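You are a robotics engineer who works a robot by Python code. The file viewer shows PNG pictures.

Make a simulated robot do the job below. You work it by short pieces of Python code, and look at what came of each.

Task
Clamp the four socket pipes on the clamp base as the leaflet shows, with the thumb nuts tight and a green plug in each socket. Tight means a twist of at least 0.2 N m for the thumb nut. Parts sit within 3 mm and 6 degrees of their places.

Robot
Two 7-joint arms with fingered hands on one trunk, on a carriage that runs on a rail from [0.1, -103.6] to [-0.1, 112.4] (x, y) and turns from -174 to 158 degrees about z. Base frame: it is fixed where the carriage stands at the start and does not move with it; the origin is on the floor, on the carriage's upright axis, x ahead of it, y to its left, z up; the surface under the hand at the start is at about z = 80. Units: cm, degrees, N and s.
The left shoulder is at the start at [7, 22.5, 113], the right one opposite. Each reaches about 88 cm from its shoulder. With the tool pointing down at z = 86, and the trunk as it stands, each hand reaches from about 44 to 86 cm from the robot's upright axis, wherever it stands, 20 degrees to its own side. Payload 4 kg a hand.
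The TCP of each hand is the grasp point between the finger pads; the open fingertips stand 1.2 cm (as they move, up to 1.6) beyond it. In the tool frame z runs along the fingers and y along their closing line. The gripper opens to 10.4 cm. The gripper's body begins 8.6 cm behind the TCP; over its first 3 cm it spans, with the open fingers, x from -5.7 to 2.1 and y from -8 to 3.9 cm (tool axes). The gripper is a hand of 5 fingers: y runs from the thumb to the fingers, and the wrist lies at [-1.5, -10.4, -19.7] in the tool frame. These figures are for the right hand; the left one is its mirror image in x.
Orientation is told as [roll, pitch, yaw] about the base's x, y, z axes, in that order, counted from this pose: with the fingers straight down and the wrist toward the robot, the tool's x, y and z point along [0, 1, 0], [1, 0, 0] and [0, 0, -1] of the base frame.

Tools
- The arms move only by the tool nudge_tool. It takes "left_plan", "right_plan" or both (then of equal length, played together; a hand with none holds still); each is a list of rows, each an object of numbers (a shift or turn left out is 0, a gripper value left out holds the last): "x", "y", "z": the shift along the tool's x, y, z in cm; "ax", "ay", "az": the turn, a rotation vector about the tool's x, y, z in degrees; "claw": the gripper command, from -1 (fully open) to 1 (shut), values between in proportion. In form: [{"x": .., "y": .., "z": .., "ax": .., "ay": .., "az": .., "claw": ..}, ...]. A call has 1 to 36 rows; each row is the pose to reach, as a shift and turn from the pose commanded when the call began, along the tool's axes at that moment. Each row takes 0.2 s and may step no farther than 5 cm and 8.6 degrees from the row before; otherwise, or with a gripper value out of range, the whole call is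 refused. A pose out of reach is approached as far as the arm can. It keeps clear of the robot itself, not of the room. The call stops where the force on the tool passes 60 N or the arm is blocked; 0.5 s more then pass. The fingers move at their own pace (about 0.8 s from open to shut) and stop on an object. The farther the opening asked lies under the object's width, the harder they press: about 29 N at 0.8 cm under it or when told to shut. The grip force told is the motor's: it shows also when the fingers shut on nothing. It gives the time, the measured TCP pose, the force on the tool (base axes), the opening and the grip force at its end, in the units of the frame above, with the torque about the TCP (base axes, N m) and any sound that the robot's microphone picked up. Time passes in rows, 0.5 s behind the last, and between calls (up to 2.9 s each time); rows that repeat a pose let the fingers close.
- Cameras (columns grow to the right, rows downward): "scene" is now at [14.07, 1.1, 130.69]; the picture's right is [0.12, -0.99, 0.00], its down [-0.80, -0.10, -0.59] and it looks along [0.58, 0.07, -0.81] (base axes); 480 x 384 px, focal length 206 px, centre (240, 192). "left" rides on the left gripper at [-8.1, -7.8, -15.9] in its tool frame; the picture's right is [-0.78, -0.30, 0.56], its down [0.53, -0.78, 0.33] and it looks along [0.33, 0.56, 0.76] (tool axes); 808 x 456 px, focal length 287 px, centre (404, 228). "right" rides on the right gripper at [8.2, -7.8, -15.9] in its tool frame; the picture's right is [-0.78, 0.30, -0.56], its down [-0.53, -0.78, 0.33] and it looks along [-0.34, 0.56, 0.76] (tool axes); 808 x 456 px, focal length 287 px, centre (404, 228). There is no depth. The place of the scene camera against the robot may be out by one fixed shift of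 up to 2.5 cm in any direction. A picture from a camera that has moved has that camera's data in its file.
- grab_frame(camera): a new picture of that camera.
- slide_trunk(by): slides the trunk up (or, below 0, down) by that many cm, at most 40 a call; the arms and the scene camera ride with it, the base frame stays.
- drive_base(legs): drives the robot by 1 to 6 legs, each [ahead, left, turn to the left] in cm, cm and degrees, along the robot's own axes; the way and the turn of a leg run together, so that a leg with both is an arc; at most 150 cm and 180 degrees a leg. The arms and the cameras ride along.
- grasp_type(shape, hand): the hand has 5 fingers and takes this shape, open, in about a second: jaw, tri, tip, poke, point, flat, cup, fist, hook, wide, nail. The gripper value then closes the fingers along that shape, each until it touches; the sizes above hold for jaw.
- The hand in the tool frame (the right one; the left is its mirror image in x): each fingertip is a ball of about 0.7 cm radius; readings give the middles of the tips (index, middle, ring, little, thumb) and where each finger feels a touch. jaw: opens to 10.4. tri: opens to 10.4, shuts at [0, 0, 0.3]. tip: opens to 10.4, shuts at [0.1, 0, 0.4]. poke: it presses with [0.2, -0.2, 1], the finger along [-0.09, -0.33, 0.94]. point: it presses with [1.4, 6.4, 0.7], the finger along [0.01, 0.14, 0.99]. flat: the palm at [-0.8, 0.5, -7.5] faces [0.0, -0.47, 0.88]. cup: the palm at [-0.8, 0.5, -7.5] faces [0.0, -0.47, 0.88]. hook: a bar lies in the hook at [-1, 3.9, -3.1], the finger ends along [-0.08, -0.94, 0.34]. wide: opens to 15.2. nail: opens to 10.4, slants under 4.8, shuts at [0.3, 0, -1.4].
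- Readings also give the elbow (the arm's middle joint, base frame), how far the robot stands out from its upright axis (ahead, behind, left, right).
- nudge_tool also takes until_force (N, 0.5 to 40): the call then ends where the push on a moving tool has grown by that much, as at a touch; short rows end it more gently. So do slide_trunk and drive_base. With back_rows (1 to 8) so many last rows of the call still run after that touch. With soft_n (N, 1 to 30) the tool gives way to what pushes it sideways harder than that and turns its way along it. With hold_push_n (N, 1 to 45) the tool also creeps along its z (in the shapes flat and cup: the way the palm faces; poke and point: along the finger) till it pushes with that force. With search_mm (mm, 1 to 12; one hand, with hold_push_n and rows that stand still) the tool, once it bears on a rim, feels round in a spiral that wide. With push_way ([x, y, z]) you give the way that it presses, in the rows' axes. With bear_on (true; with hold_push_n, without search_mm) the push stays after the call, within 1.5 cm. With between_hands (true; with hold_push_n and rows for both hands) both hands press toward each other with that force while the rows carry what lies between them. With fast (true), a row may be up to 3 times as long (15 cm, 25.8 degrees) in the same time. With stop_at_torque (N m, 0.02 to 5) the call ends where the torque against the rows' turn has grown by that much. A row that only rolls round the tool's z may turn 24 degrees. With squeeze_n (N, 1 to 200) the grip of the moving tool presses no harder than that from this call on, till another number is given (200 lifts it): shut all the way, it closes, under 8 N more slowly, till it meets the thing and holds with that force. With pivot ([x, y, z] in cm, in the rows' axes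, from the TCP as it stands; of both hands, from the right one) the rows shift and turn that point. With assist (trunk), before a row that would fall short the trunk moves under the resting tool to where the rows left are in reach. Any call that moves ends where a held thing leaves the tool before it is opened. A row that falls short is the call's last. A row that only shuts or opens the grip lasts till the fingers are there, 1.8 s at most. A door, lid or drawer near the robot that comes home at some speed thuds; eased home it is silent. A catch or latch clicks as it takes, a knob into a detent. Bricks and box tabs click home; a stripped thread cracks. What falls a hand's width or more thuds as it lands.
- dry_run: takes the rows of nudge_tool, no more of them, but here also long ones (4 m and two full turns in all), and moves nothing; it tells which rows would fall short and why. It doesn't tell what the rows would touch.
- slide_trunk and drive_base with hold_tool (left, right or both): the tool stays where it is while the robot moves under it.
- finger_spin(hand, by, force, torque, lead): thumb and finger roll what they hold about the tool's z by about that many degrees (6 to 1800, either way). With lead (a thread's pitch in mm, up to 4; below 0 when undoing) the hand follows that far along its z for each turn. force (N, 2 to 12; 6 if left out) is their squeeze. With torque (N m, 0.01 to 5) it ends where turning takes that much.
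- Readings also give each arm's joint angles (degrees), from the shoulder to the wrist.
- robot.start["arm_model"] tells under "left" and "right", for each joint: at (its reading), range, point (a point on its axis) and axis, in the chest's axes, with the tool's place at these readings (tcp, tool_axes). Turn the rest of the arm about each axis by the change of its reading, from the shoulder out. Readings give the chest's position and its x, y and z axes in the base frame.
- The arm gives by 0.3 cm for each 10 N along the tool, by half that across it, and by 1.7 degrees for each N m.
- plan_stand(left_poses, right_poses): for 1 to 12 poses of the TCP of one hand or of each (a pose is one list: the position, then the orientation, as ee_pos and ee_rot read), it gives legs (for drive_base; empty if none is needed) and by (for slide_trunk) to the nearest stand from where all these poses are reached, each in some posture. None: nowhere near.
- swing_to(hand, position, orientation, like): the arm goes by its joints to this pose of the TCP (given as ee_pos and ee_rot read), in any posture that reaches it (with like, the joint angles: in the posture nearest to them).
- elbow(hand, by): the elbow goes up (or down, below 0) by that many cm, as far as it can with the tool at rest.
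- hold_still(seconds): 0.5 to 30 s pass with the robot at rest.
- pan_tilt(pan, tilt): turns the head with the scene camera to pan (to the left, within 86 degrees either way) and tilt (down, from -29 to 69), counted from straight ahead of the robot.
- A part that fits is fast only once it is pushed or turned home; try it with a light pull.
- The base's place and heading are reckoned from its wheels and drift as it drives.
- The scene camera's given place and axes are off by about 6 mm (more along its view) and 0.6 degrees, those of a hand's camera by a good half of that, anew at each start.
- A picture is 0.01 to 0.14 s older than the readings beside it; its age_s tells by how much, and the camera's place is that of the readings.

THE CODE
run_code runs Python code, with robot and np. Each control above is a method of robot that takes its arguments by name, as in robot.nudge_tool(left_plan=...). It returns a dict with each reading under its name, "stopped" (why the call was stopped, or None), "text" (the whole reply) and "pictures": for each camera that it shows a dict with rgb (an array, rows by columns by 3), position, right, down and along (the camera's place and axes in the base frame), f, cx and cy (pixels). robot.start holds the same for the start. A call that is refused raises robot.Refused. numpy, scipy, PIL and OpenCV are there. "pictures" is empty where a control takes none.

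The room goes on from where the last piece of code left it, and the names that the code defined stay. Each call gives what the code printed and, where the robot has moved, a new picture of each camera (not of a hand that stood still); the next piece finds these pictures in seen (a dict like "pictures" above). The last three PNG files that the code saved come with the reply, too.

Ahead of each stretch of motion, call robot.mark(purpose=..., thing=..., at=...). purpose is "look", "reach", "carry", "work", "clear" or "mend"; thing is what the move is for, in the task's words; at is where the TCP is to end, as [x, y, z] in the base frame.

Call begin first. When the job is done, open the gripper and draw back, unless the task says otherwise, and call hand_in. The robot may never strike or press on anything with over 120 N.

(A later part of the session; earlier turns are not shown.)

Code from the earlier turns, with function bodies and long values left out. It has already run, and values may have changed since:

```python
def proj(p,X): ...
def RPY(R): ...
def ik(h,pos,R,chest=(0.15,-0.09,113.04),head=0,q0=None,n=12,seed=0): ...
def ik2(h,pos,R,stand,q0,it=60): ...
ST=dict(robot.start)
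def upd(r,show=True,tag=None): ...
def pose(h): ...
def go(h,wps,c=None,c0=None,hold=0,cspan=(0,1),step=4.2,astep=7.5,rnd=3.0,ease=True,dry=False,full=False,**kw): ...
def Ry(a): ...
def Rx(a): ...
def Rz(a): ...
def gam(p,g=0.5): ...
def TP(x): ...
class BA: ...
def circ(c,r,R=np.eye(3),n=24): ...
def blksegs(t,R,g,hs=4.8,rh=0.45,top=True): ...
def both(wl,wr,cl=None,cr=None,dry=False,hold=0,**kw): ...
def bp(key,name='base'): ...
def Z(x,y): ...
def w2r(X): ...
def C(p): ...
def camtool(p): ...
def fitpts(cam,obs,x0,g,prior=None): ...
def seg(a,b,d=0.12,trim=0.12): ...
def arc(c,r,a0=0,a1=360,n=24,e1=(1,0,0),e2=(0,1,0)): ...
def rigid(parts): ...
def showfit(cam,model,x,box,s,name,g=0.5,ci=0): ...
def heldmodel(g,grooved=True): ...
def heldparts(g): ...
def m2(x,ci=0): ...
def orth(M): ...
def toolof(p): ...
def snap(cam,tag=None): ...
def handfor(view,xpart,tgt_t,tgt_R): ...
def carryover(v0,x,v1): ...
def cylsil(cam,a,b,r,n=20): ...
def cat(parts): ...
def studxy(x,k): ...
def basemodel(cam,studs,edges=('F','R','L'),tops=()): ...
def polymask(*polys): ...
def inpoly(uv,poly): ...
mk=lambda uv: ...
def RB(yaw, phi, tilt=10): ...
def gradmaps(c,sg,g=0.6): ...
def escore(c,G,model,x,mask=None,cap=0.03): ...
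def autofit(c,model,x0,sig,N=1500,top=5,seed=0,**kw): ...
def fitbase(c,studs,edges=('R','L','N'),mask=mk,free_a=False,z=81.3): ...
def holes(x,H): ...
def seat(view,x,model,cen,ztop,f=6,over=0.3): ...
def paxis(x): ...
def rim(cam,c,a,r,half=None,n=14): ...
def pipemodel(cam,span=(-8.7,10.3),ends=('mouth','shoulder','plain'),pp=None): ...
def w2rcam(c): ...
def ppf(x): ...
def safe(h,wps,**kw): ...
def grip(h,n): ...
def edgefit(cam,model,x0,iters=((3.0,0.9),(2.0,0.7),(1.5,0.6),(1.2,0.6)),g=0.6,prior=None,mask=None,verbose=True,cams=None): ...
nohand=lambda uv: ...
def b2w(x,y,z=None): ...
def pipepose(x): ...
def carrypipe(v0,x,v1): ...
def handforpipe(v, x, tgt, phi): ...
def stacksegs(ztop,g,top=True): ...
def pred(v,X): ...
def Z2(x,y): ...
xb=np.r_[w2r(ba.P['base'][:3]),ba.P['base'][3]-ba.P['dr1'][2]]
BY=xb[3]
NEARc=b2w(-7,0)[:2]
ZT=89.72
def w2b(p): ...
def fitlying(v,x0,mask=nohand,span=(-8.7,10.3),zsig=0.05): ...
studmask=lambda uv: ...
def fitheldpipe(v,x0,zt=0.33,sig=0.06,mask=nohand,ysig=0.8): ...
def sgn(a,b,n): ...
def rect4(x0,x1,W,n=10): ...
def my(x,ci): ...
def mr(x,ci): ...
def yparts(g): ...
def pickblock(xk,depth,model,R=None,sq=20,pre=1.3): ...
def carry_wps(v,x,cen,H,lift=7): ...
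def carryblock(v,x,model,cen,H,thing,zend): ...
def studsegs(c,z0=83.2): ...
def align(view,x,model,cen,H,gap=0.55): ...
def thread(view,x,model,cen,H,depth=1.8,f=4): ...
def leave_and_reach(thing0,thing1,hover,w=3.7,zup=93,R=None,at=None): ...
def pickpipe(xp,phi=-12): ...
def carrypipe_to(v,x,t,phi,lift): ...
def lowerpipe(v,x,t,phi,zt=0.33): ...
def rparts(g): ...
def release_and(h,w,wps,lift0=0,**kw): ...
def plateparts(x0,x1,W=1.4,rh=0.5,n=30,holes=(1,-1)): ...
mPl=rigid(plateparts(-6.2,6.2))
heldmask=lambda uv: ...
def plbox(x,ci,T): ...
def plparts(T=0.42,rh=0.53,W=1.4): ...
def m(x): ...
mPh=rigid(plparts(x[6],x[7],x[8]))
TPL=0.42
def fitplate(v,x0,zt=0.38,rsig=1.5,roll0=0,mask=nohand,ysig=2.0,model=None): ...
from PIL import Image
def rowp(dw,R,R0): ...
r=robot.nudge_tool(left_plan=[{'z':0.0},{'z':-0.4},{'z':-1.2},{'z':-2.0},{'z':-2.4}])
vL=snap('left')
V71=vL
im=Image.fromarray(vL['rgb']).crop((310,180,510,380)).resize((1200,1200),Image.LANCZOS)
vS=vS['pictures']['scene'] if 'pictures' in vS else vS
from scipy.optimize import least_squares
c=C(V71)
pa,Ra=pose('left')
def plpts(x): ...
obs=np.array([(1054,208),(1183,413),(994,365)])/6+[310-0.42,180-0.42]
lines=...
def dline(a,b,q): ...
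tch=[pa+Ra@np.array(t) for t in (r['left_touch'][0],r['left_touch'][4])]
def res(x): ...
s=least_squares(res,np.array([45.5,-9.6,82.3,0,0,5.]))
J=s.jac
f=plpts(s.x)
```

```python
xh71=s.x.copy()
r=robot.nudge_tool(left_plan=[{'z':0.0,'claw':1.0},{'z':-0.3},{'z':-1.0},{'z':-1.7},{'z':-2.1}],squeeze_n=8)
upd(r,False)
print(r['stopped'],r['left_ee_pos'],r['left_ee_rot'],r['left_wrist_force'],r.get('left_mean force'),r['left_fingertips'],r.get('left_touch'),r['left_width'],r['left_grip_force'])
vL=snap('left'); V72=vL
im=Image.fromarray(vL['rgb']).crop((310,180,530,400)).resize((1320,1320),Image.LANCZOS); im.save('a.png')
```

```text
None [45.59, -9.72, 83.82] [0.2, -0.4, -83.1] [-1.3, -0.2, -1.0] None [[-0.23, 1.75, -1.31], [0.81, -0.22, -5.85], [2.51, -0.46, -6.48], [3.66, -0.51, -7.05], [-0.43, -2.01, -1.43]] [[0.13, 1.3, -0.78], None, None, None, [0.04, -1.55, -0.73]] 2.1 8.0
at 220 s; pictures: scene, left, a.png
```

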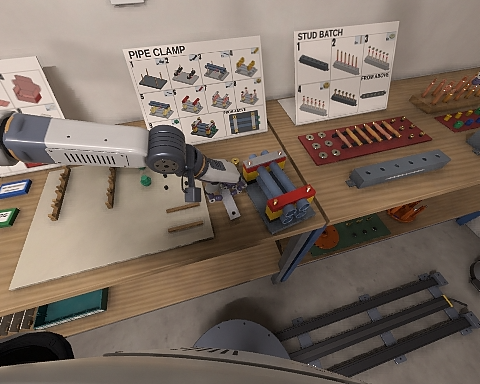

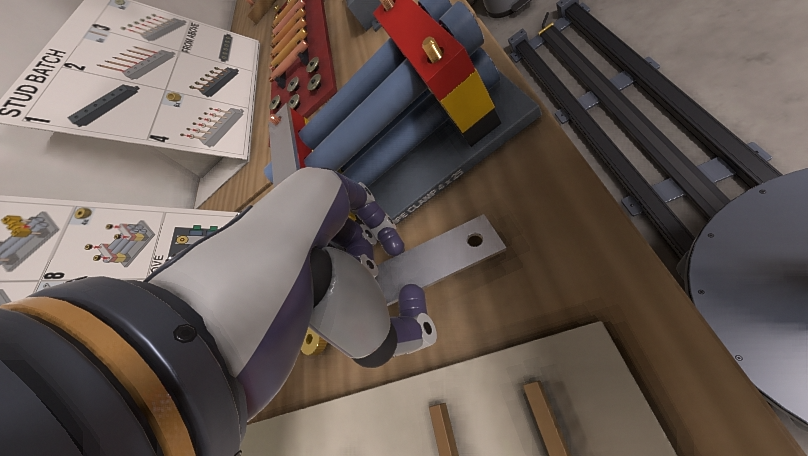

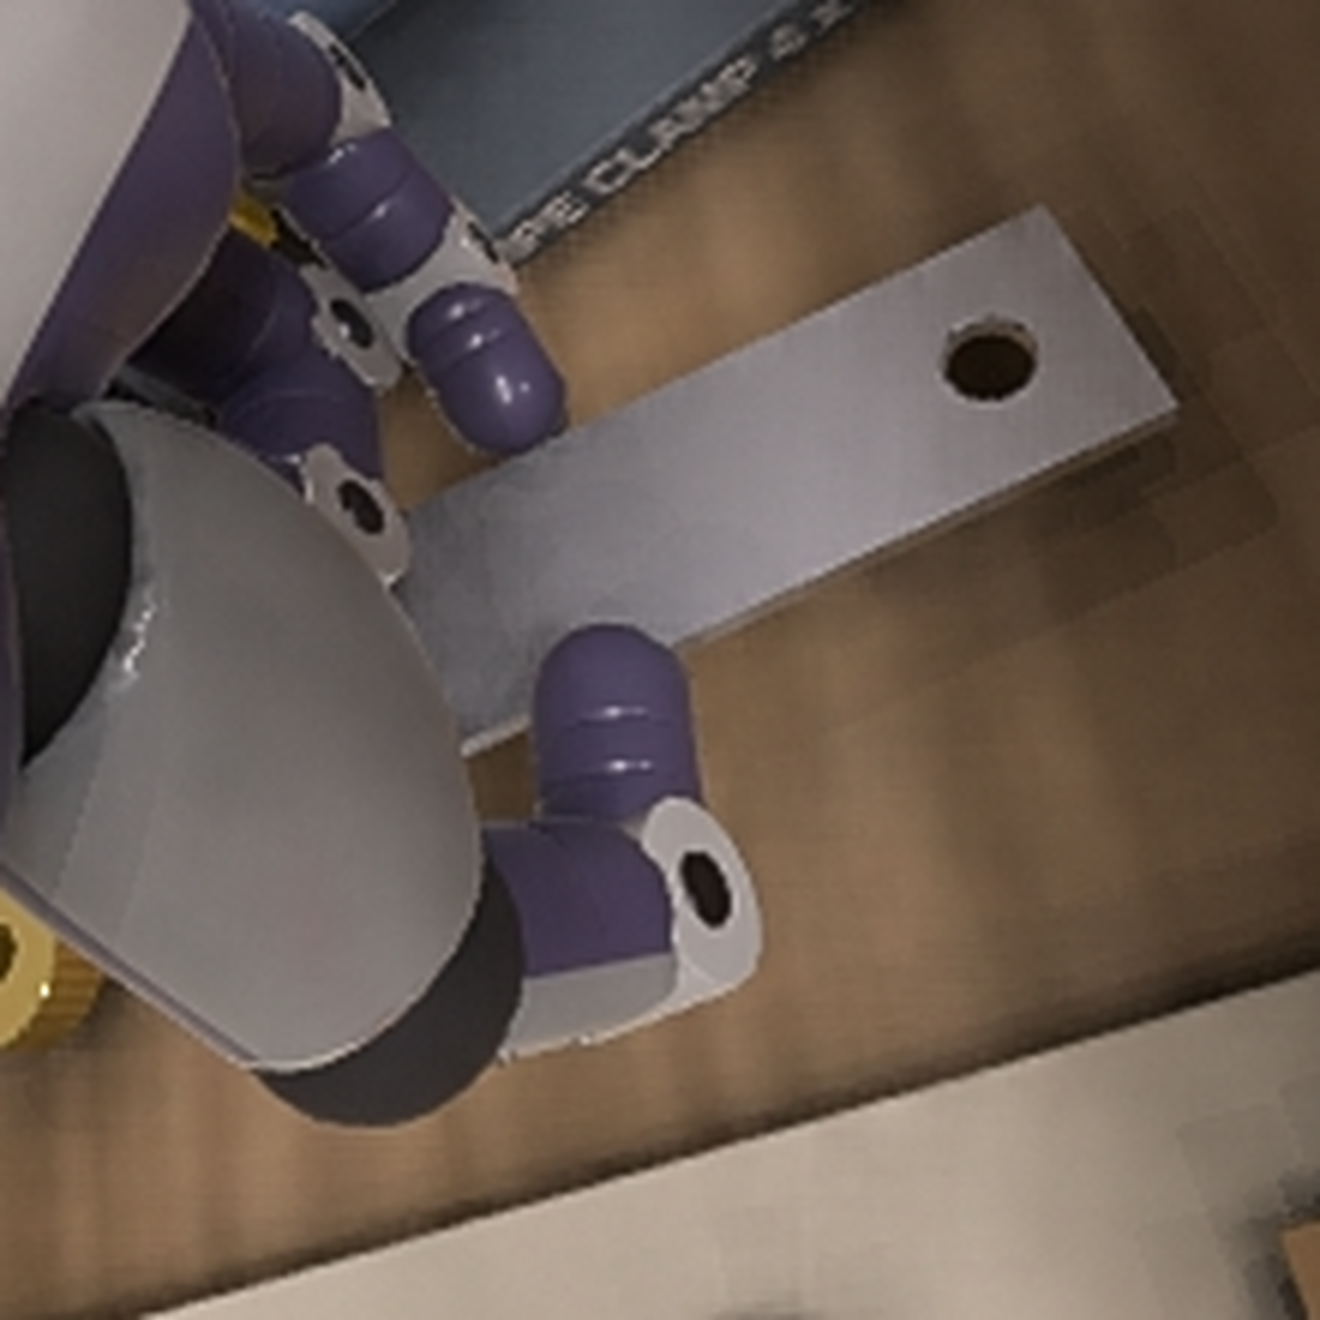

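```python
import dis,io,contextlib
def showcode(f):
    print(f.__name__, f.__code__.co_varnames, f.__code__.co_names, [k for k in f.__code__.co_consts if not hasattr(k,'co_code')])
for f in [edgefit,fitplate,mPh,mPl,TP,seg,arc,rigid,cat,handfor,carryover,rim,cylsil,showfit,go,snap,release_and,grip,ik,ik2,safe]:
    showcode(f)
m=mPl(np.array([45.,-9,82,0,0,0])); print(type(m),[np.shape(a) for a in m])
m=seg([0,0,0],[1,0,0]); print(type(m),[np.shape(a) for a in m])
print(TP(np.array([45.,-9,82,10,20,30])), Rz(30)@Ry(20)@Rx(10))
```

```text
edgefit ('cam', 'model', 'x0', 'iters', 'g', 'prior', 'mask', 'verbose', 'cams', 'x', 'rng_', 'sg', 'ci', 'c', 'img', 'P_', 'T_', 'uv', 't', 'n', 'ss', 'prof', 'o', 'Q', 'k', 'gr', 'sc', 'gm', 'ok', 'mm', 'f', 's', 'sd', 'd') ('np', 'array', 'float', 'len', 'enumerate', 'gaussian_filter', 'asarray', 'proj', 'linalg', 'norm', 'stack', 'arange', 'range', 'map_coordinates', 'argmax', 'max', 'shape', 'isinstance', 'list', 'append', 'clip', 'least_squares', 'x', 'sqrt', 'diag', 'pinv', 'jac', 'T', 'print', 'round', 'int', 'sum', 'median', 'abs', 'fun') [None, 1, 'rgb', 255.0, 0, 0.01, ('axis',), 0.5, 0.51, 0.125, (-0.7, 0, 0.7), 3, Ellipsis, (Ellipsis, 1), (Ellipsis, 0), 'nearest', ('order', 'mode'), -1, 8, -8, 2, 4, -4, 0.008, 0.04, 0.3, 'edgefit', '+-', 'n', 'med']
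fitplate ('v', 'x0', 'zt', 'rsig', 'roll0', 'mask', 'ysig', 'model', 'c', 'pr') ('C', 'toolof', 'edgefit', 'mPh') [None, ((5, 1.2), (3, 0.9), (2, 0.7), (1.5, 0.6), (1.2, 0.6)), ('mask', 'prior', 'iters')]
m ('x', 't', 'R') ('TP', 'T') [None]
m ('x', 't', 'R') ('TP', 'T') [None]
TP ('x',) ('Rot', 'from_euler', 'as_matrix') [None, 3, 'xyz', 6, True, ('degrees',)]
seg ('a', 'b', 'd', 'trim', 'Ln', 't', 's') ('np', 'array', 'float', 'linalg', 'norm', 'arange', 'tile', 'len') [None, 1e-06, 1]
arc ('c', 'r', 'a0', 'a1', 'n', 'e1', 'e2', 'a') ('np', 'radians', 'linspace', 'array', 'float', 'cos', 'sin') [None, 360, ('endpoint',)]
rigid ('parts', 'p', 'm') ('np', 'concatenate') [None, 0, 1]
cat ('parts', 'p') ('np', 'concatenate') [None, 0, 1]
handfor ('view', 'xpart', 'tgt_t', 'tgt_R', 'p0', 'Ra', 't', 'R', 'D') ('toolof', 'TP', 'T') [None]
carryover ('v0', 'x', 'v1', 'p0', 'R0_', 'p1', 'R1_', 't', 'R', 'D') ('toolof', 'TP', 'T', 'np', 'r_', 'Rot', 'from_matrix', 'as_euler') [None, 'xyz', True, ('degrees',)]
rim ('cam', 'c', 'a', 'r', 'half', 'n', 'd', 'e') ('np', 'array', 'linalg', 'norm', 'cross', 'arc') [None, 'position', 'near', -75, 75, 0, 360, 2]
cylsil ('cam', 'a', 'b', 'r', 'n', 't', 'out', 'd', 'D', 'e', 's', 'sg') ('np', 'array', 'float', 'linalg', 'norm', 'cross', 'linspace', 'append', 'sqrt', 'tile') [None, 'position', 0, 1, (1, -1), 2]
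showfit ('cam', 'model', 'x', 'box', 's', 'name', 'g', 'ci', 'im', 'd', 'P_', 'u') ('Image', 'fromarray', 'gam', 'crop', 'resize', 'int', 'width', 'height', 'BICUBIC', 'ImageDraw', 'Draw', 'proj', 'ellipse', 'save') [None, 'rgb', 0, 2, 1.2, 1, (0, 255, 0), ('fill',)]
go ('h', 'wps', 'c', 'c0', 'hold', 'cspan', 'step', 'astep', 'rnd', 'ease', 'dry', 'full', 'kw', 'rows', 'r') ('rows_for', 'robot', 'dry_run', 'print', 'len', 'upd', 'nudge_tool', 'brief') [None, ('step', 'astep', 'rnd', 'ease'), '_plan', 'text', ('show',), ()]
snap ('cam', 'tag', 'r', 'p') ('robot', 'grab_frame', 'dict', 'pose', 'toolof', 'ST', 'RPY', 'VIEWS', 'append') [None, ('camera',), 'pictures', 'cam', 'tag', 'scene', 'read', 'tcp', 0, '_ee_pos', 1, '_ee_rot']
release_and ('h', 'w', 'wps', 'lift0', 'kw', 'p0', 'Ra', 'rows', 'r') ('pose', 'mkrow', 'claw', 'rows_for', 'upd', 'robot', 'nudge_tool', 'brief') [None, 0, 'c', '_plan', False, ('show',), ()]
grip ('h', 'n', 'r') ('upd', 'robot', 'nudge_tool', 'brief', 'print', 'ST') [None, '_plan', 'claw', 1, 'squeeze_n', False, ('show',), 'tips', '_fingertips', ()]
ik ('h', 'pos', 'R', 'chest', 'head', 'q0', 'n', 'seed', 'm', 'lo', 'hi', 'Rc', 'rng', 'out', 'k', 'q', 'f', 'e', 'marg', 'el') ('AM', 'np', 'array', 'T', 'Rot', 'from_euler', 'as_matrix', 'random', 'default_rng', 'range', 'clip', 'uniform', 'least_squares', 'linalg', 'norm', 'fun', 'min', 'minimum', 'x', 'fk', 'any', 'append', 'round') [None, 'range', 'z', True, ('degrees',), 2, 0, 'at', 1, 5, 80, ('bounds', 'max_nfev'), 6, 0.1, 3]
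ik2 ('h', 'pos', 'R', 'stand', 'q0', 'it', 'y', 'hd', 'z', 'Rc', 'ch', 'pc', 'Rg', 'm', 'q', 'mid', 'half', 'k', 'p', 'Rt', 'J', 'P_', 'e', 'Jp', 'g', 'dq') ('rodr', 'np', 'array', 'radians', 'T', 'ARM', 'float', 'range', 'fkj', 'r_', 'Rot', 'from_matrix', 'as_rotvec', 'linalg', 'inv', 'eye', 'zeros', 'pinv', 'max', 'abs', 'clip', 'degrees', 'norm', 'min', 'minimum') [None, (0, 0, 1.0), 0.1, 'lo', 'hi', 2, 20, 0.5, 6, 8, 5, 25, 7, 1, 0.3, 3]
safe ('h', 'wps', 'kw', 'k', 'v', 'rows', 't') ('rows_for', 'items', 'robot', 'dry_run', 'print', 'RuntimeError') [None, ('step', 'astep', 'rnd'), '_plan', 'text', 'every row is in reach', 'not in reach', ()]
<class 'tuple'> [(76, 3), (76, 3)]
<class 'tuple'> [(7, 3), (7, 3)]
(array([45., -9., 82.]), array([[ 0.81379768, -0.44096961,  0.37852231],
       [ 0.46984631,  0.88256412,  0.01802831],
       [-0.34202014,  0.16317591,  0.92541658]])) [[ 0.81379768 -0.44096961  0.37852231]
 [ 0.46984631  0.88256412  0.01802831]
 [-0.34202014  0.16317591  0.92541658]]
at 220 s; pictures: none, as the robot has not moved
```

```python
import cv2
from scipy.ndimage import gaussian_filter, map_coordinates
from PIL import ImageDraw
def polymask(polys,dil=2):
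    M=np.zeros((456,808),np.uint8)
    for p in polys: cv2.fillPoly(M,[np.round(np.array(p)).astype(np.int32)],1)
    if dil: M=cv2.dilate(M,np.ones((2*dil+1,2*dil+1),np.uint8))
    def f(uv):
        u=np.clip(np.round(uv[:,0]).astype(int),0,807); v=np.clip(np.round(uv[:,1]).astype(int),0,455)
        return (M[v,u]==0)&(uv[:,0]>2)&(uv[:,0]<805)&(uv[:,1]>2)&(uv[:,1]<453)
    return f
def ef2(c,model,x0,prior=None,mask=None,iters=((3,0.9),(2,0.7),(1.5,0.6),(1.2,0.6)),g=0.6,verbose=True):
    x=np.array(x0,float)
    for rg,sg in iters:
        img=gaussian_filter((c['rgb']/255.)**g,(sg,sg,0))
        P_,T_=model(x); uv=proj(c,P_); t=proj(c,P_+0.01*T_)-uv; t/=np.linalg.norm(t,axis=1)[:,None]; n=np.stack([-t[:,1],t[:,0]],1)
        ss=np.arange(-rg-0.5,rg+0.51,0.125); prof=0
        for o in (-0.7,0,0.7):
            Q=uv[:,None]+ss[None,:,None]*n[:,None]+o*t[:,None]
            prof=prof+np.stack([map_coordinates(img[...,k],[Q[...,1],Q[...,0]],order=1,mode='nearest') for k in range(3)],-1)/3
        gr=np.linalg.norm(prof[:,8:]-prof[:,:-8],axis=-1); sc=ss[4:-4]
        k=np.argmax(gr,1); gm=gr.max(1); ok=(gm>0.01)&(k>0)&(k<len(sc)-1)
        if mask is not None: ok&=mask(uv)
        tg=uv+sc[k][:,None]*n; w=np.clip(gm/0.04,0,1)[ok]
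        def f(x_):
            e=((proj(c,model(x_)[0])-tg)*n).sum(1)[ok]*w
            return np.r_[e,np.ravel(prior(x_))*0.5] if prior else e
        s_=least_squares(f,x,loss='soft_l1',f_scale=0.4); x=s_.x
    sd=np.sqrt(np.diag(np.linalg.pinv(s_.jac.T@s_.jac)))*0.4
    if verbose: print('ef2',np.round(x,2),'+-',np.round(sd,2),'n',ok.sum(),'med',np.round(np.median(np.abs(s_.fun[:ok.sum()])),2))
    return x
def show2(c,Ps,box,s,name,g=0.6,mask=None):
    im=Image.fromarray((255*(c['rgb']/255.)**g).astype(np.uint8)).crop(box).resize((int((box[2]-box[0])*s),int((box[3]-box[1])*s)),Image.BICUBIC); d=ImageDraw.Draw(im)
    cols=[(0,255,0),(255,0,255),(0,200,255),(255,255,0),(255,80,0)]
    if not isinstance(Ps,list): Ps=[Ps]
    for i,P_ in enumerate(Ps):
        uv=proj(c,np.atleast_2d(P_)); 
        if mask is not None: uv=uv[mask(uv)]
        for u in (uv-np.array(box[:2])+0.5)*s: d.ellipse([u[0]-1.3,u[1]-1.3,u[0]+1.3,u[1]+1.3],fill=cols[i%5])
    if name: im.save(name)
    return im
nailmask=polymask([[(0,298),(150,280),(237,213),(295,168),(337,166),(352,176),(378,198),(399,228),(405,245),(401,254),(390,257),(380,247),(375,255),(380,275),(377,282),(388,308),(398,304),(399,290),(411,283),(423,290),(428,312),(438,330),(436,345),(395,358),(375,368),(352,362),(310,332),(290,375),(247,420),(240,456),(0,456)]],2)
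PLp=[seg([-6.2,-1.4,0],[3,-1.4,0],0.15),seg([-6.2,1.4,0],[3,1.4,0],0.15),seg([-6.2,-1.4,0],[-6.2,1.4,0],0.1),arc([-4.8,0,0],0.45,n=20)]
PLp=(np.concatenate([p[0] for p in PLp]),np.concatenate([p[1] for p in PLp]))
def mP2(x):
    t,R=TP(x); return PLp[0]@R.T+t, PLp[1]@R.T
def fitP2(v,x0,dz=0.0):
    c=C(v); p_,R_=toolof(v)
    def pr(x):
        t,R=TP(x)
        return [((R.T@(p_+R_@np.array(tt)-t))[2]+dz)/0.12 for tt in ([0.15,1.32,-0.78],[0.05,-1.5,-0.72])]
    return ef2(c,mP2,x0,pr,nailmask)
x0=carryover(V71,xh71,V72)
for dz in (0,0.2,0.35):
    xp=fitP2(V72,x0,dz)
xp=fitP2(V72,x0,0.1)
show2(C(V72),mP2(xp)[0],(360,195,530,330),8,'a.png',mask=nailmask)
pa,Ra=toolof(V72); t,R=TP(xp); print('in tool',np.round(Ra.T@(t-pa),2),np.round(Ra.T@R,3))
tg=handfor(V72,xp,np.r_[NEARc[:2],ZT+1.5+TPL],Rz(BY+90)); print(np.round(tg[0],2),np.round(RPY(tg[1]),1))
```

```text
ef2 [ 45.38  -9.74  84.36  -2.03 -18.81   9.  ] +- [0.02 0.03 0.07 0.69 0.67 0.35] n 125 med 0.07
ef2 [ 45.35  -9.67  84.53  -1.02 -18.91   9.04] +- [0.02 0.03 0.07 0.64 0.64 0.34] n 122 med 0.06
ef2 [ 45.33  -9.62  84.65  -0.1  -18.9    9.  ] +- [0.02 0.03 0.07 0.61 0.62 0.32] n 123 med 0.06
ef2 [ 45.36  -9.71  84.44  -1.53 -18.87   9.02] +- [0.02 0.03 0.07 0.66 0.66 0.34] n 124 med 0.07
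in tool [-0.29 -0.01 -0.77] [[ 0.946 -0.027 -0.323]
 [-0.032 -0.999 -0.01 ]
 [-0.322  0.02  -0.947]]
[ 38.26 -24.81  90.82] [-18.8   0.6   6.7]
at 220 s; pictures: a.png
```

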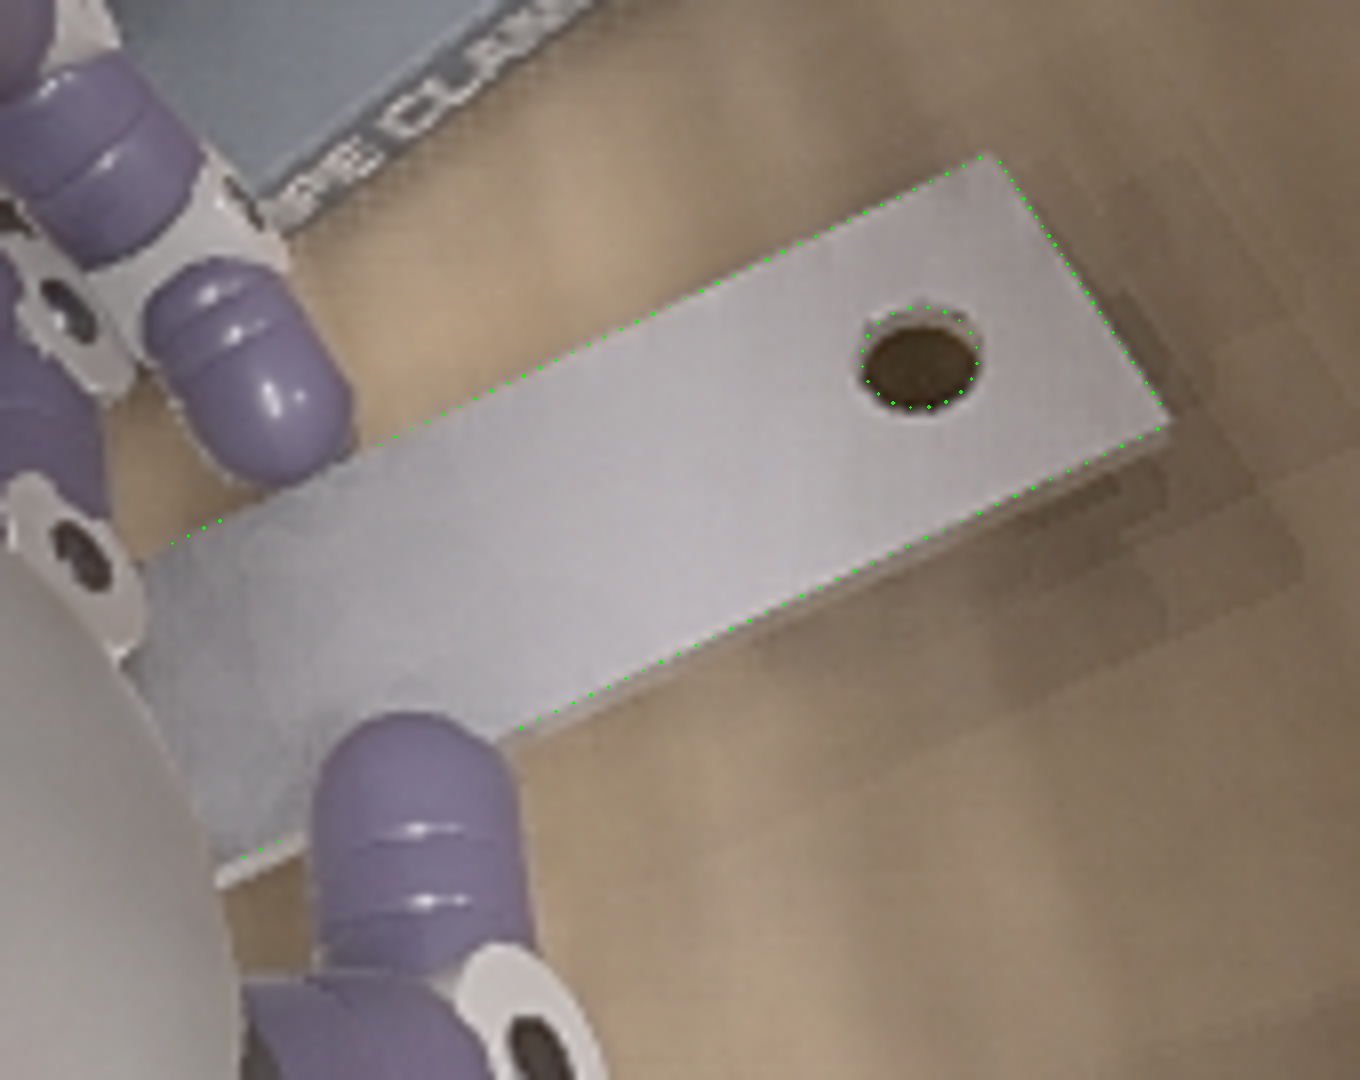

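```python
w=[handfor(V72,xp,np.array([45.3,-9.9,88.0]),Rz(12)@Ry(-6)),
   handfor(V72,xp,np.array([44.6,-12.0,92.6]),Rz(32)),
   handfor(V72,xp,np.array([41.0,-20.5,93.2]),Rz(78)),
   handfor(V72,xp,np.r_[NEARc[:2],ZT+1.4+TPL],Rz(BY+90))]
for a in w: print(np.round(a[0],2),np.round(RPY(a[1]),1))
go('left',w,step=2.0,astep=6.5,rnd=2.5,dry=True,full=True)
q=np.array(ST['left_joint angles'])
for a in w:
    o=ik2('left',a[0],a[1],(0,-23,113.0),q); print(o); q=np.array(o[0])
```

```text
[45.41 -9.88 87.19] [-12.8   0.8 -79.8]
[ 44.62 -11.99  91.78] [-18.8   0.6 -59.8]
[ 41.01 -20.48  92.38] [-18.8   0.6 -13.8]
[ 38.26 -24.81  90.72] [-18.8   0.6   6.7]
17 every row is in reach
left fingertips at the last pose, as now bent (base frame): [[40.0, -24.4, 92.0], [37.8, -22.3, 95.9], [37.4, -20.5, 96.1], [37.1, -19.2, 96.3], [36.2, -24.9, 92.2]]
(array([ 72.79382736,  51.78818374, -81.41815772, 115.73421958,  86.2947055 , -52.65484457,   8.04320458]), np.float64(1.507949089884185e-14), np.float64(28.265780418102807), array([ 45.23846047,  32.98003527, 106.61008493]))
(array([ 71.78883647,  51.01073721, -74.22981852, 122.18985857,  74.37618256, -57.35741451,  40.20395532]), np.float64(1.6493771913649834e-14), np.float64(21.810141425636402), array([ 45.35947523,  32.62938535, 106.36829039]))
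(array([ 88.08615466,  24.7665809 , -92.80503958, 126.1214613 ,  46.08127532, -86.73157754, 118.9332281 ]), np.float64(5.363347248600674e-14), np.float64(17.878538704060446), array([ 49.36378931,  17.03847511, 111.85073415]))
(array([  96.51924818,    5.26513421, -102.44694383,  116.14178491,   54.98450727,  -95.85001277,  148.68416603]), np.float64(2.335935917366482e-14), np.float64(19.149987234024536), array([ 46.96882331,   5.82766387, 116.44516334]))
at 220 s; pictures: scene
```

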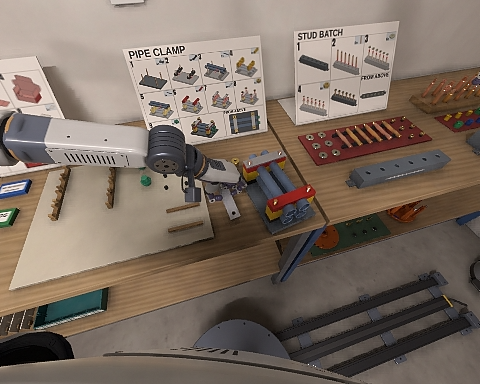

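```python
robot.mark(purpose='carry',thing='cover plate',at=[38.26,-24.8,88.3])
go('left',w,step=1.7,astep=6.0,rnd=2.5,hold=1)
r=ST['last']; print(r['left_fingertips'],r.get('left_touch'),r['left_width'])
V73=snap('left'); S73=snap('scene')
xp73=fitP2(V73,carryover(V72,xp,V73),0.1)
studs={k:np.r_[studxy(xb,k)[:2],ZT] for k in ['FL','FR','NL','NR']}
t,R=TP(xp73); print('holes',np.round([t+R@[-4.8,0,0],t+R@[4.8,0,0]],2),np.round(studs['NR'],2),np.round(studs['NL'],2))
show2(C(V73),[mP2(xp73)[0],np.concatenate([arc(studs[k],0.39)[0] for k in studs])],(340,180,560,360),6,'a.png',mask=nailmask)
```

```text
t 224.2 stopped None | pos [38.17, -24.93, 90.71] rot [-18.6, 0.6, 6.5] F [0.0, -1.0, -0.9] T [-0.03, 0.01, -0.03] w 2.1 g 7.9 q [88.8, 6.4, -96.6, 115.9, 49.5, -101.8, 143.4]
   > left_touch: [[0.25, 1.35, -0.86], -, -, -, [0.2, -1.56, -0.67]]
   > left joints allow a turn about the tool's z of: [290.0, -40.0]
[[-0.23, 1.75, -1.31], [0.81, -0.22, -5.85], [2.51, -0.46, -6.48], [3.66, -0.51, -7.05], [-0.17, -2.0, -1.43]] [[0.25, 1.35, -0.86], None, None, None, [0.2, -1.56, -0.67]] 2.1
ef2 [ 38.15 -24.87  91.46  -0.74  -7.1   97.24] +- [0.03 0.03 0.06 0.77 0.8  0.42] n 102 med 0.1
holes [[ 38.75 -29.59  90.87]
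 [ 37.55 -20.14  92.05]] [ 38.97 -29.59  89.72] [ 37.54 -20.09  89.72]
at 224 s; pictures: scene, left, a.png
```

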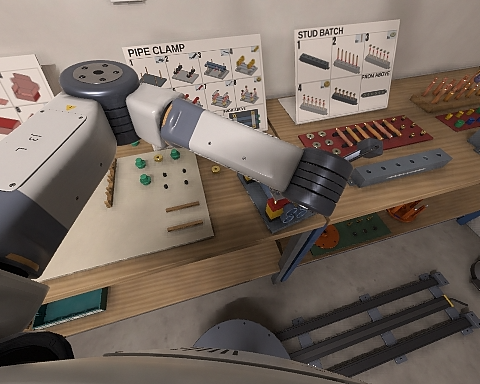

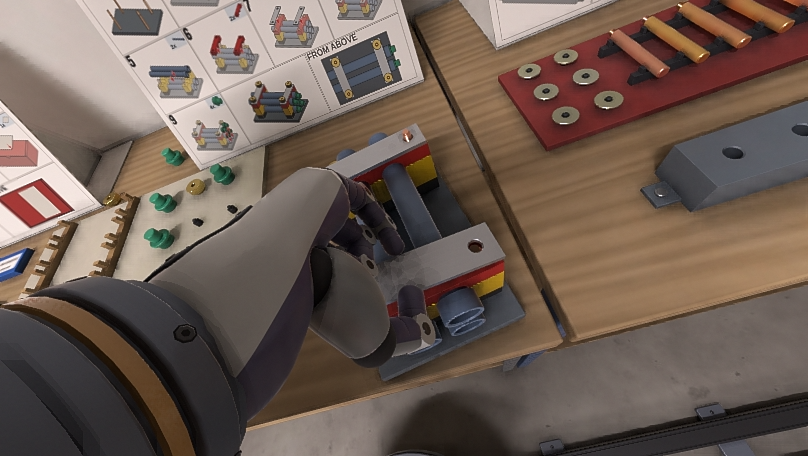

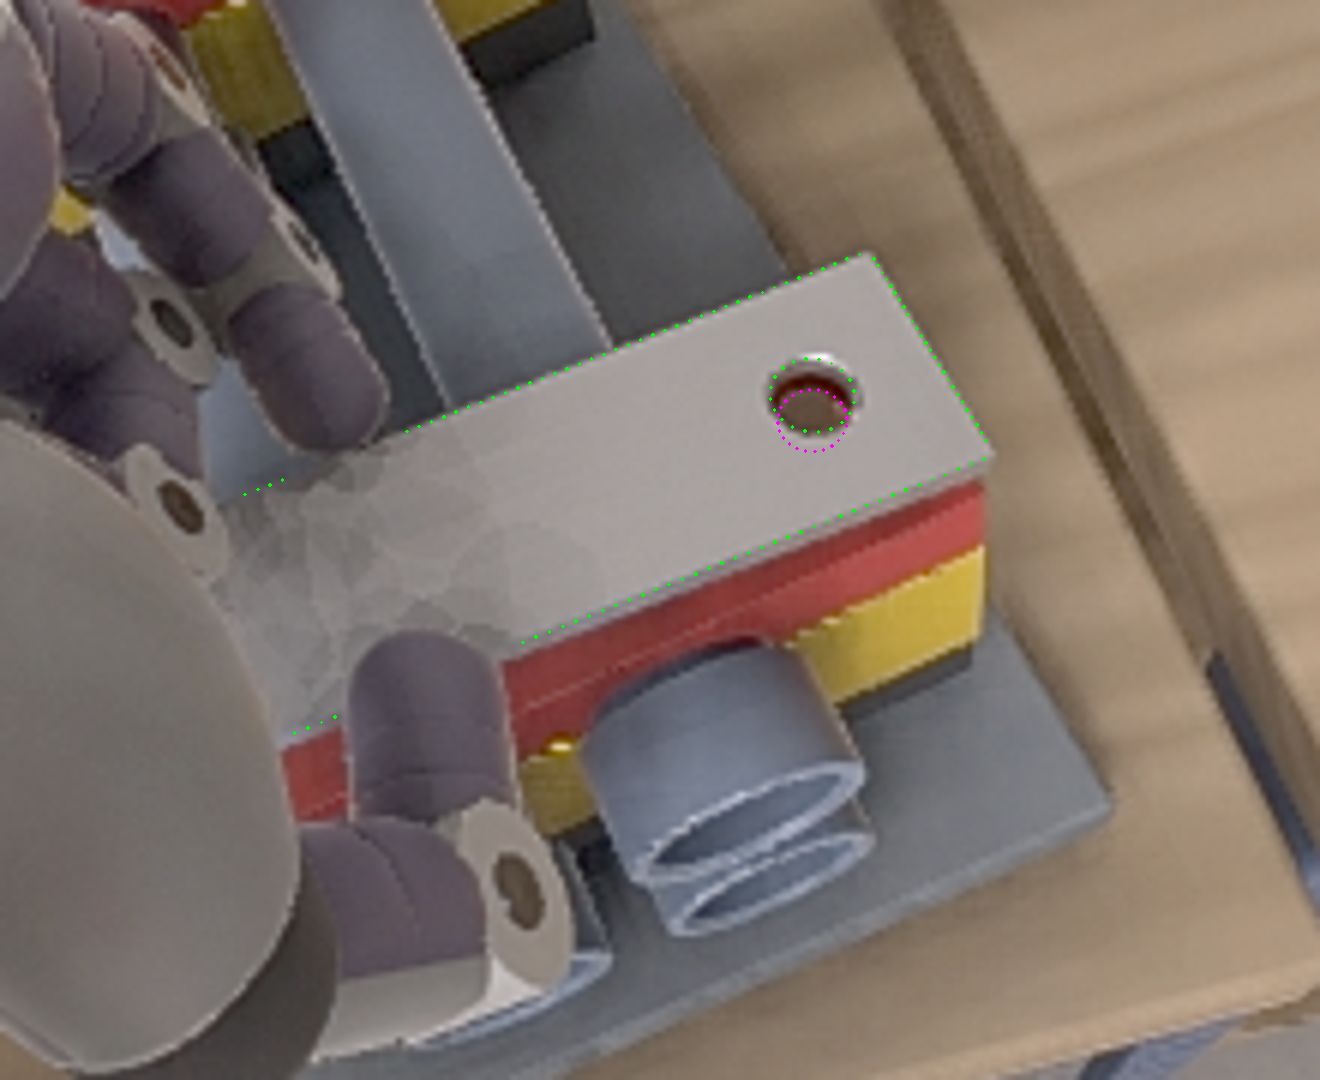

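```python
def plate_target(x,zb,yaw=None,dxy=(0,0)):
    t,R=TP(x)
    R2=Rz(BY+90 if yaw is None else yaw)@Ry(x[4])@Rx(x[3])
    hb=np.r_[studs['NR'][:2]+dxy,zb]
    return hb-R2@np.array([-4.8,0,-TPL]),R2
t2,R2=plate_target(xp73,ZT+0.22)
tg=handfor(V73,xp73,t2,R2); print(np.round(tg[0]-pose('left')[0],2),np.round(RPY(tg[1]),1))
go('left',[tg],step=0.3,astep=2,hold=1)
V74=snap('left')
xp74=fitP2(V74,carryover(V73,xp73,V74),0.1)
t,R=TP(xp74); print('holes',np.round([t+R@[-4.8,0,-TPL],t+R@[4.8,0,-TPL]],2),np.round(studs['NR'],2),np.round(studs['NL'],2))
show2(C(V74),[mP2(xp74)[0],np.concatenate([arc(studs[k],0.39)[0] for k in studs])],(400,205,530,315),10,'a.png',mask=nailmask)
show2(C(V74),[],(455,228,495,268),24,'b.png')
```

```text
[ 0.12 -0.06 -0.51] [-18.6   0.7   7.7]
t 224.9 stopped None | pos [38.35, -24.99, 90.24] rot [-18.7, 0.8, 7.6] F [0.3, 0.5, -1.0] T [0.0, -0.02, -0.02] w 2.1 g 7.8 q [88.1, 6.1, -97.0, 115.1, 49.1, -102.2, 144.3]
   > left_touch: [[0.12, 1.31, -0.8], -, -, -, [0.22, -1.52, -0.67]]
   > left joints allow a turn about the tool's z of: [290.0, -40.0]
ef2 [ 37.91 -24.85  91.49  -4.52  -8.16  98.97] +- [0.05 0.03 0.12 1.05 0.71 0.33] n 123 med 0.07
holes [[ 38.67 -29.48  90.39]
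 [ 37.19 -20.09  91.76]] [ 38.97 -29.59  89.72] [ 37.54 -20.09  89.72]
at 225 s; pictures: scene, left, a.png, b.png
```

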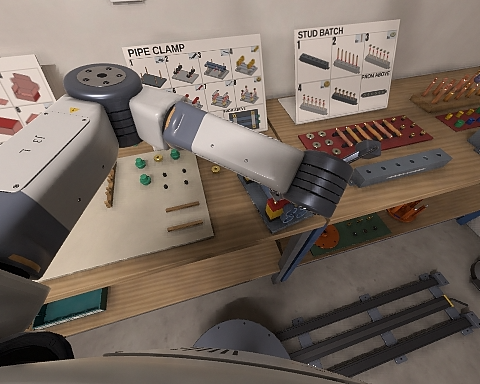

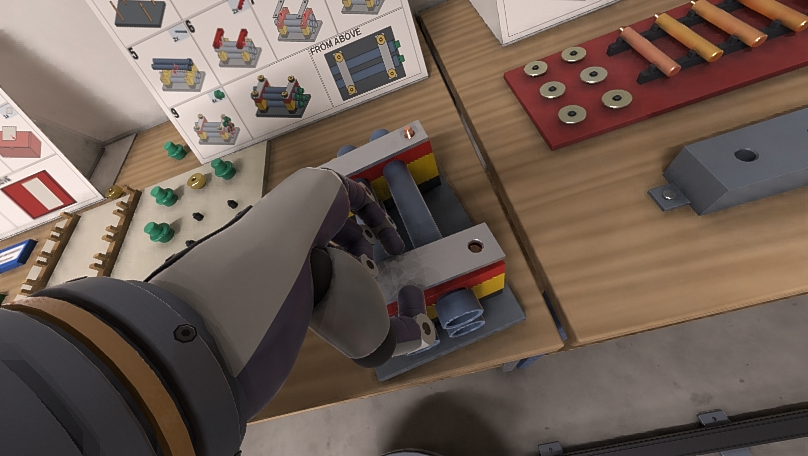

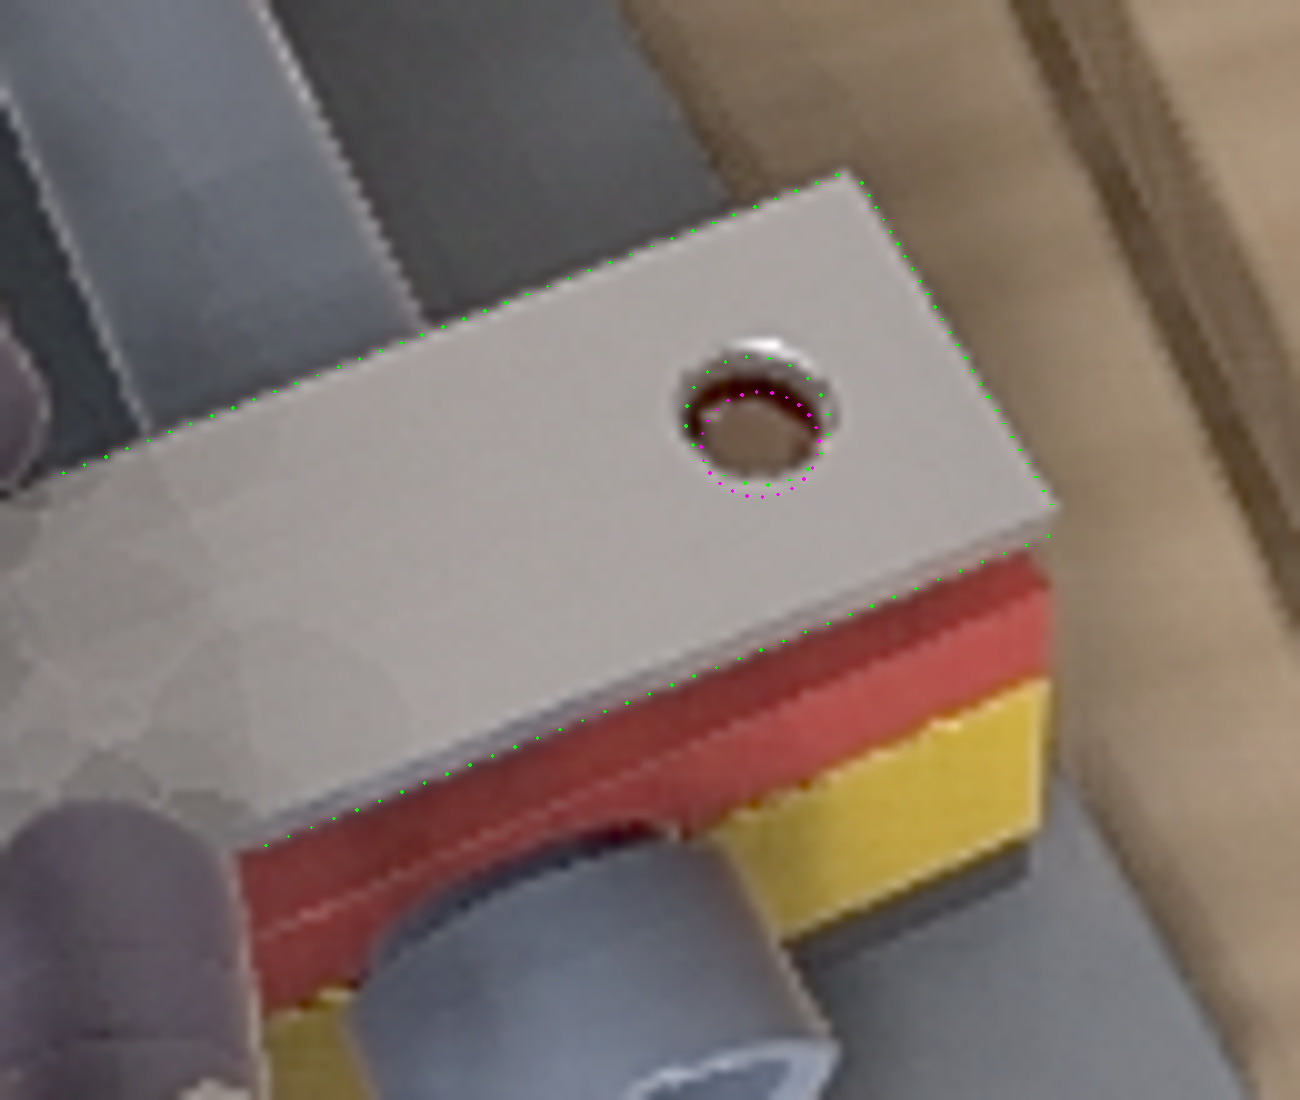

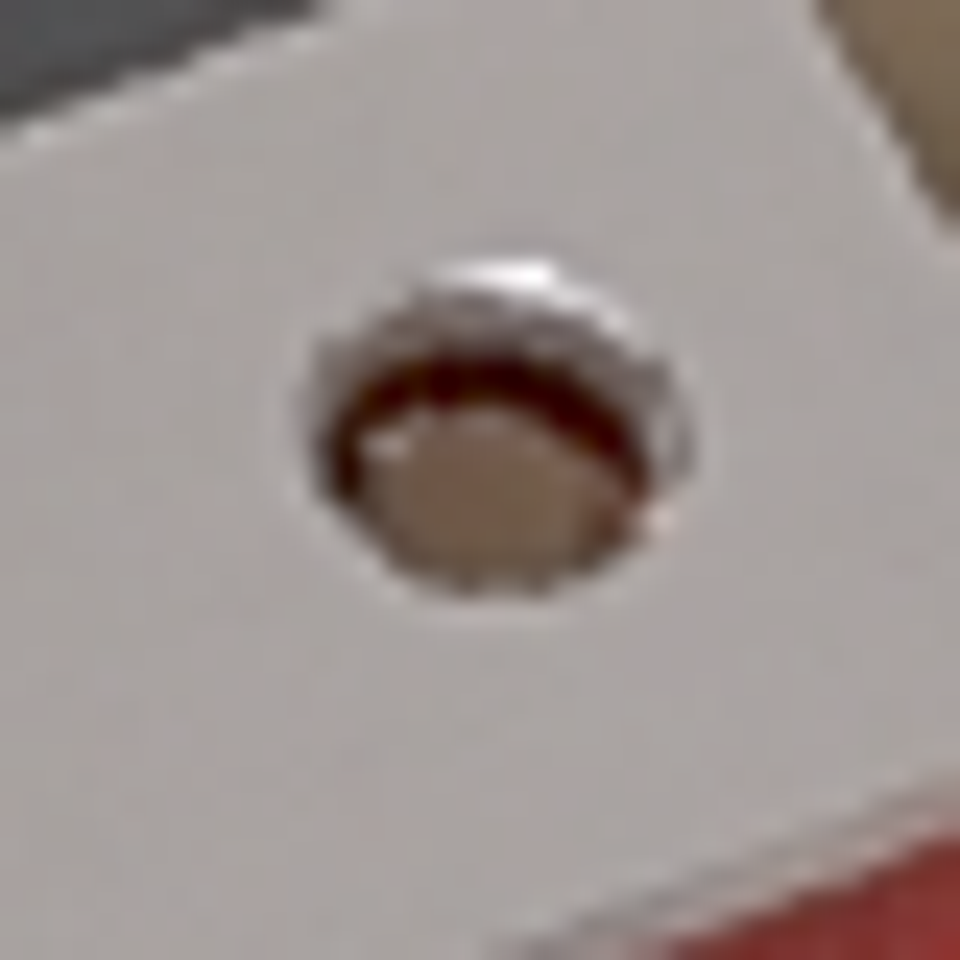

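```python
PLp=[seg([-6.2,-1.4,0],[3,-1.4,0],0.15),seg([-6.2,1.4,-TPL],[3,1.4,-TPL],0.15),seg([-6.2,-1.4,0],[-6.2,1.4,0],0.1),arc([-4.8,0,0],0.5,10,170,n=10),arc([-4.8,0,-TPL],0.5,200,340,n=10)]
PLp=(np.concatenate([p[0] for p in PLp]),np.concatenate([p[1] for p in PLp]))
def fitP2(v,x0,dz=0.0,it=((1.5,0.7),(1.2,0.6),(1.2,0.6))):
    c=C(v); p_,R_=toolof(v)
    def pr(x):
        t,R=TP(x)
        return [((R.T@(p_+R_@np.array(tt)-t))[2]+dz)/0.06 for tt in ([0.17,1.32,-0.8],[0.15,-1.52,-0.7])]
    return ef2(c,mP2,x0,pr,nailmask,iters=it)
xa=fitP2(V73,xp73,0.1)
for dz in (0,0.25,0.1):
    xp74=fitP2(V74,carryover(V73,xa,V74),dz)
    t,R=TP(xp74); print('holes',np.round([t+R@[-4.8,0,-TPL],t+R@[4.8,0,-TPL]],2),np.round(studs['NR'],2),np.round(studs['NL'],2))
show2(C(V74),[mP2(xp74)[0],np.concatenate([arc(studs[k],0.39)[0] for k in studs])],(375,205,530,325),9,'a.png',mask=nailmask)
print(C(V74)['position'])
```

```text
ef2 [ 38.18 -24.87  91.41  -0.68  -7.06  96.97] +- [0.01 0.03 0.03 0.74 0.71 0.32] n 122 med 0.07
ef2 [ 38.24 -24.88  90.93  -1.35  -6.96  98.32] +- [0.02 0.03 0.04 0.75 0.71 0.32] n 123 med 0.07
holes [[ 38.93 -29.54  89.93]
 [ 37.55 -20.11  91.1 ]] [ 38.97 -29.59  89.72] [ 37.54 -20.09  89.72]
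ef2 [ 38.16 -24.86  91.13   0.26  -7.51  98.52] +- [0.02 0.03 0.04 0.7  0.71 0.33] n 122 med 0.07
holes [[ 38.86 -29.51  90.09]
 [ 37.45 -20.1   91.34]] [ 38.97 -29.59  89.72] [ 37.54 -20.09  89.72]
ef2 [ 38.21 -24.87  91.01  -0.65  -7.14  98.38] +- [0.01 0.03 0.03 0.72 0.68 0.31] n 123 med 0.07
holes [[ 38.9  -29.53  90.  ]
 [ 37.51 -20.11  91.19]] [ 38.97 -29.59  89.72] [ 37.54 -20.09  89.72]
[ 30.80218982 -28.19576873 108.10396542]
at 225 s; pictures: a.png
```

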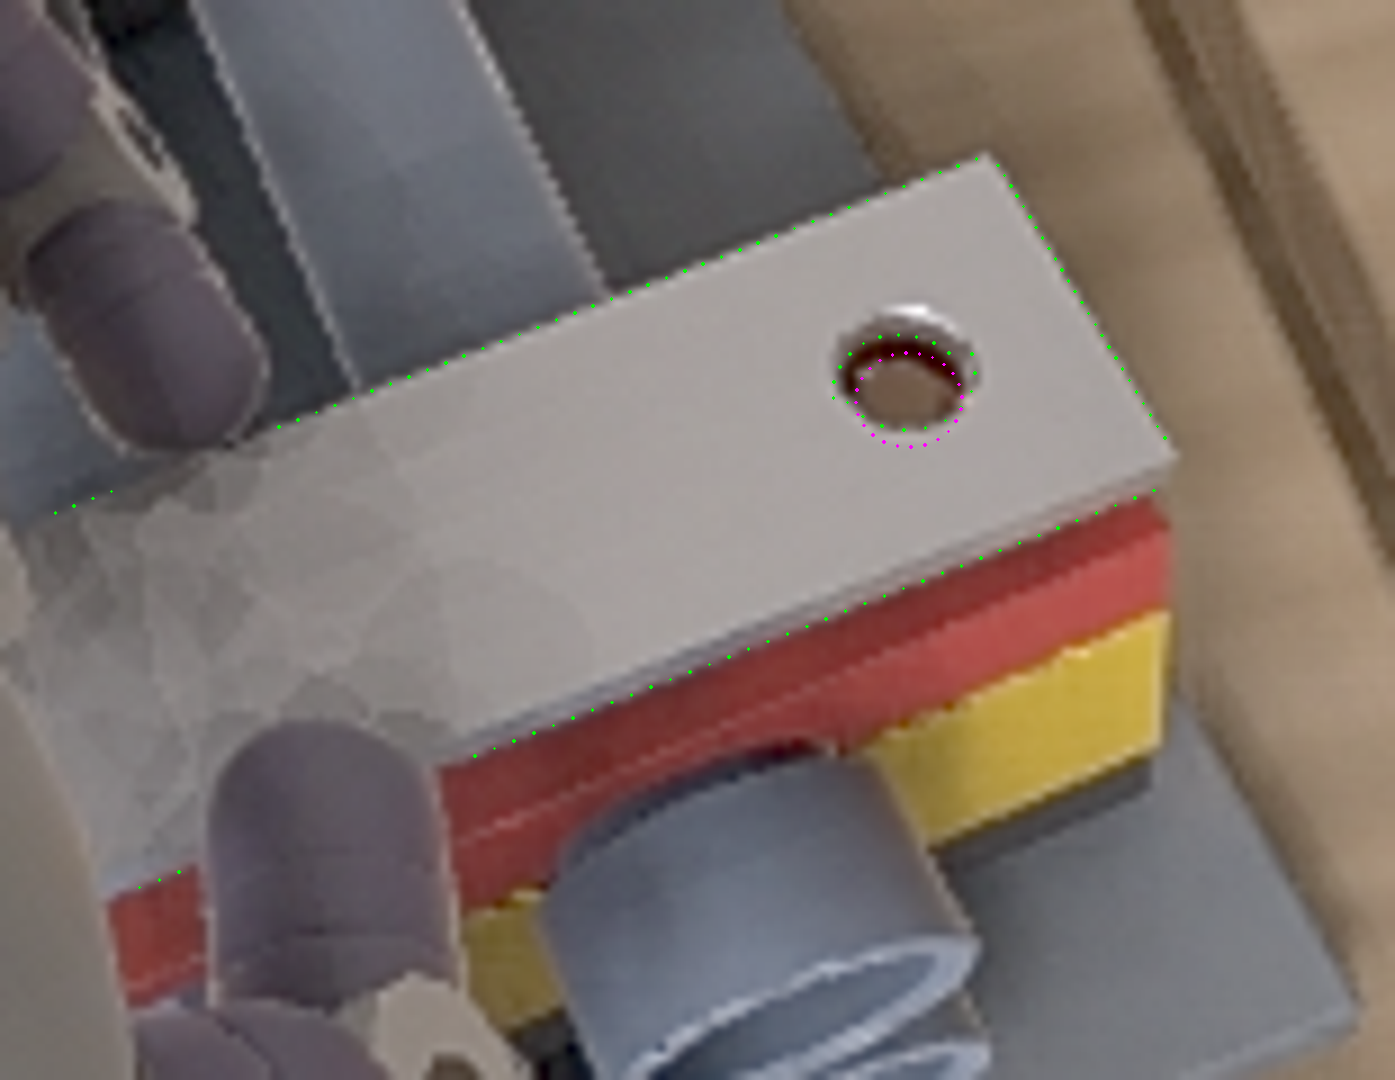

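```python
pa,Ra=pose('left')
rows=[rowp([0.06,-0.04,-z],Ra,Ra) for z in [0.15,0.4,0.7,1.0,1.25,1.5,1.75,1.95]]
r=robot.nudge_tool(left_plan=rows,until_force=3.5)
upd(r,False)
print(r['stopped'],r['left_ee_pos'],r['left_ee_rot'],r['left_wrist_force'],r.get('left_touch'),r['left_width'])
V75=snap('left')
show2(C(V75),[np.concatenate([arc(studs[k],0.39)[0] for k in studs])],(365,200,535,335),8,'a.png',mask=nailmask)
```

```text
None [38.32, -24.97, 88.27] [-18.7, 0.8, 7.6] [0.1, 0.4, 0.4] [[0.19, 1.33, -0.78], None, None, None, [0.23, -1.52, -0.72]] 2.1
at 227 s; pictures: scene, left, a.png
```

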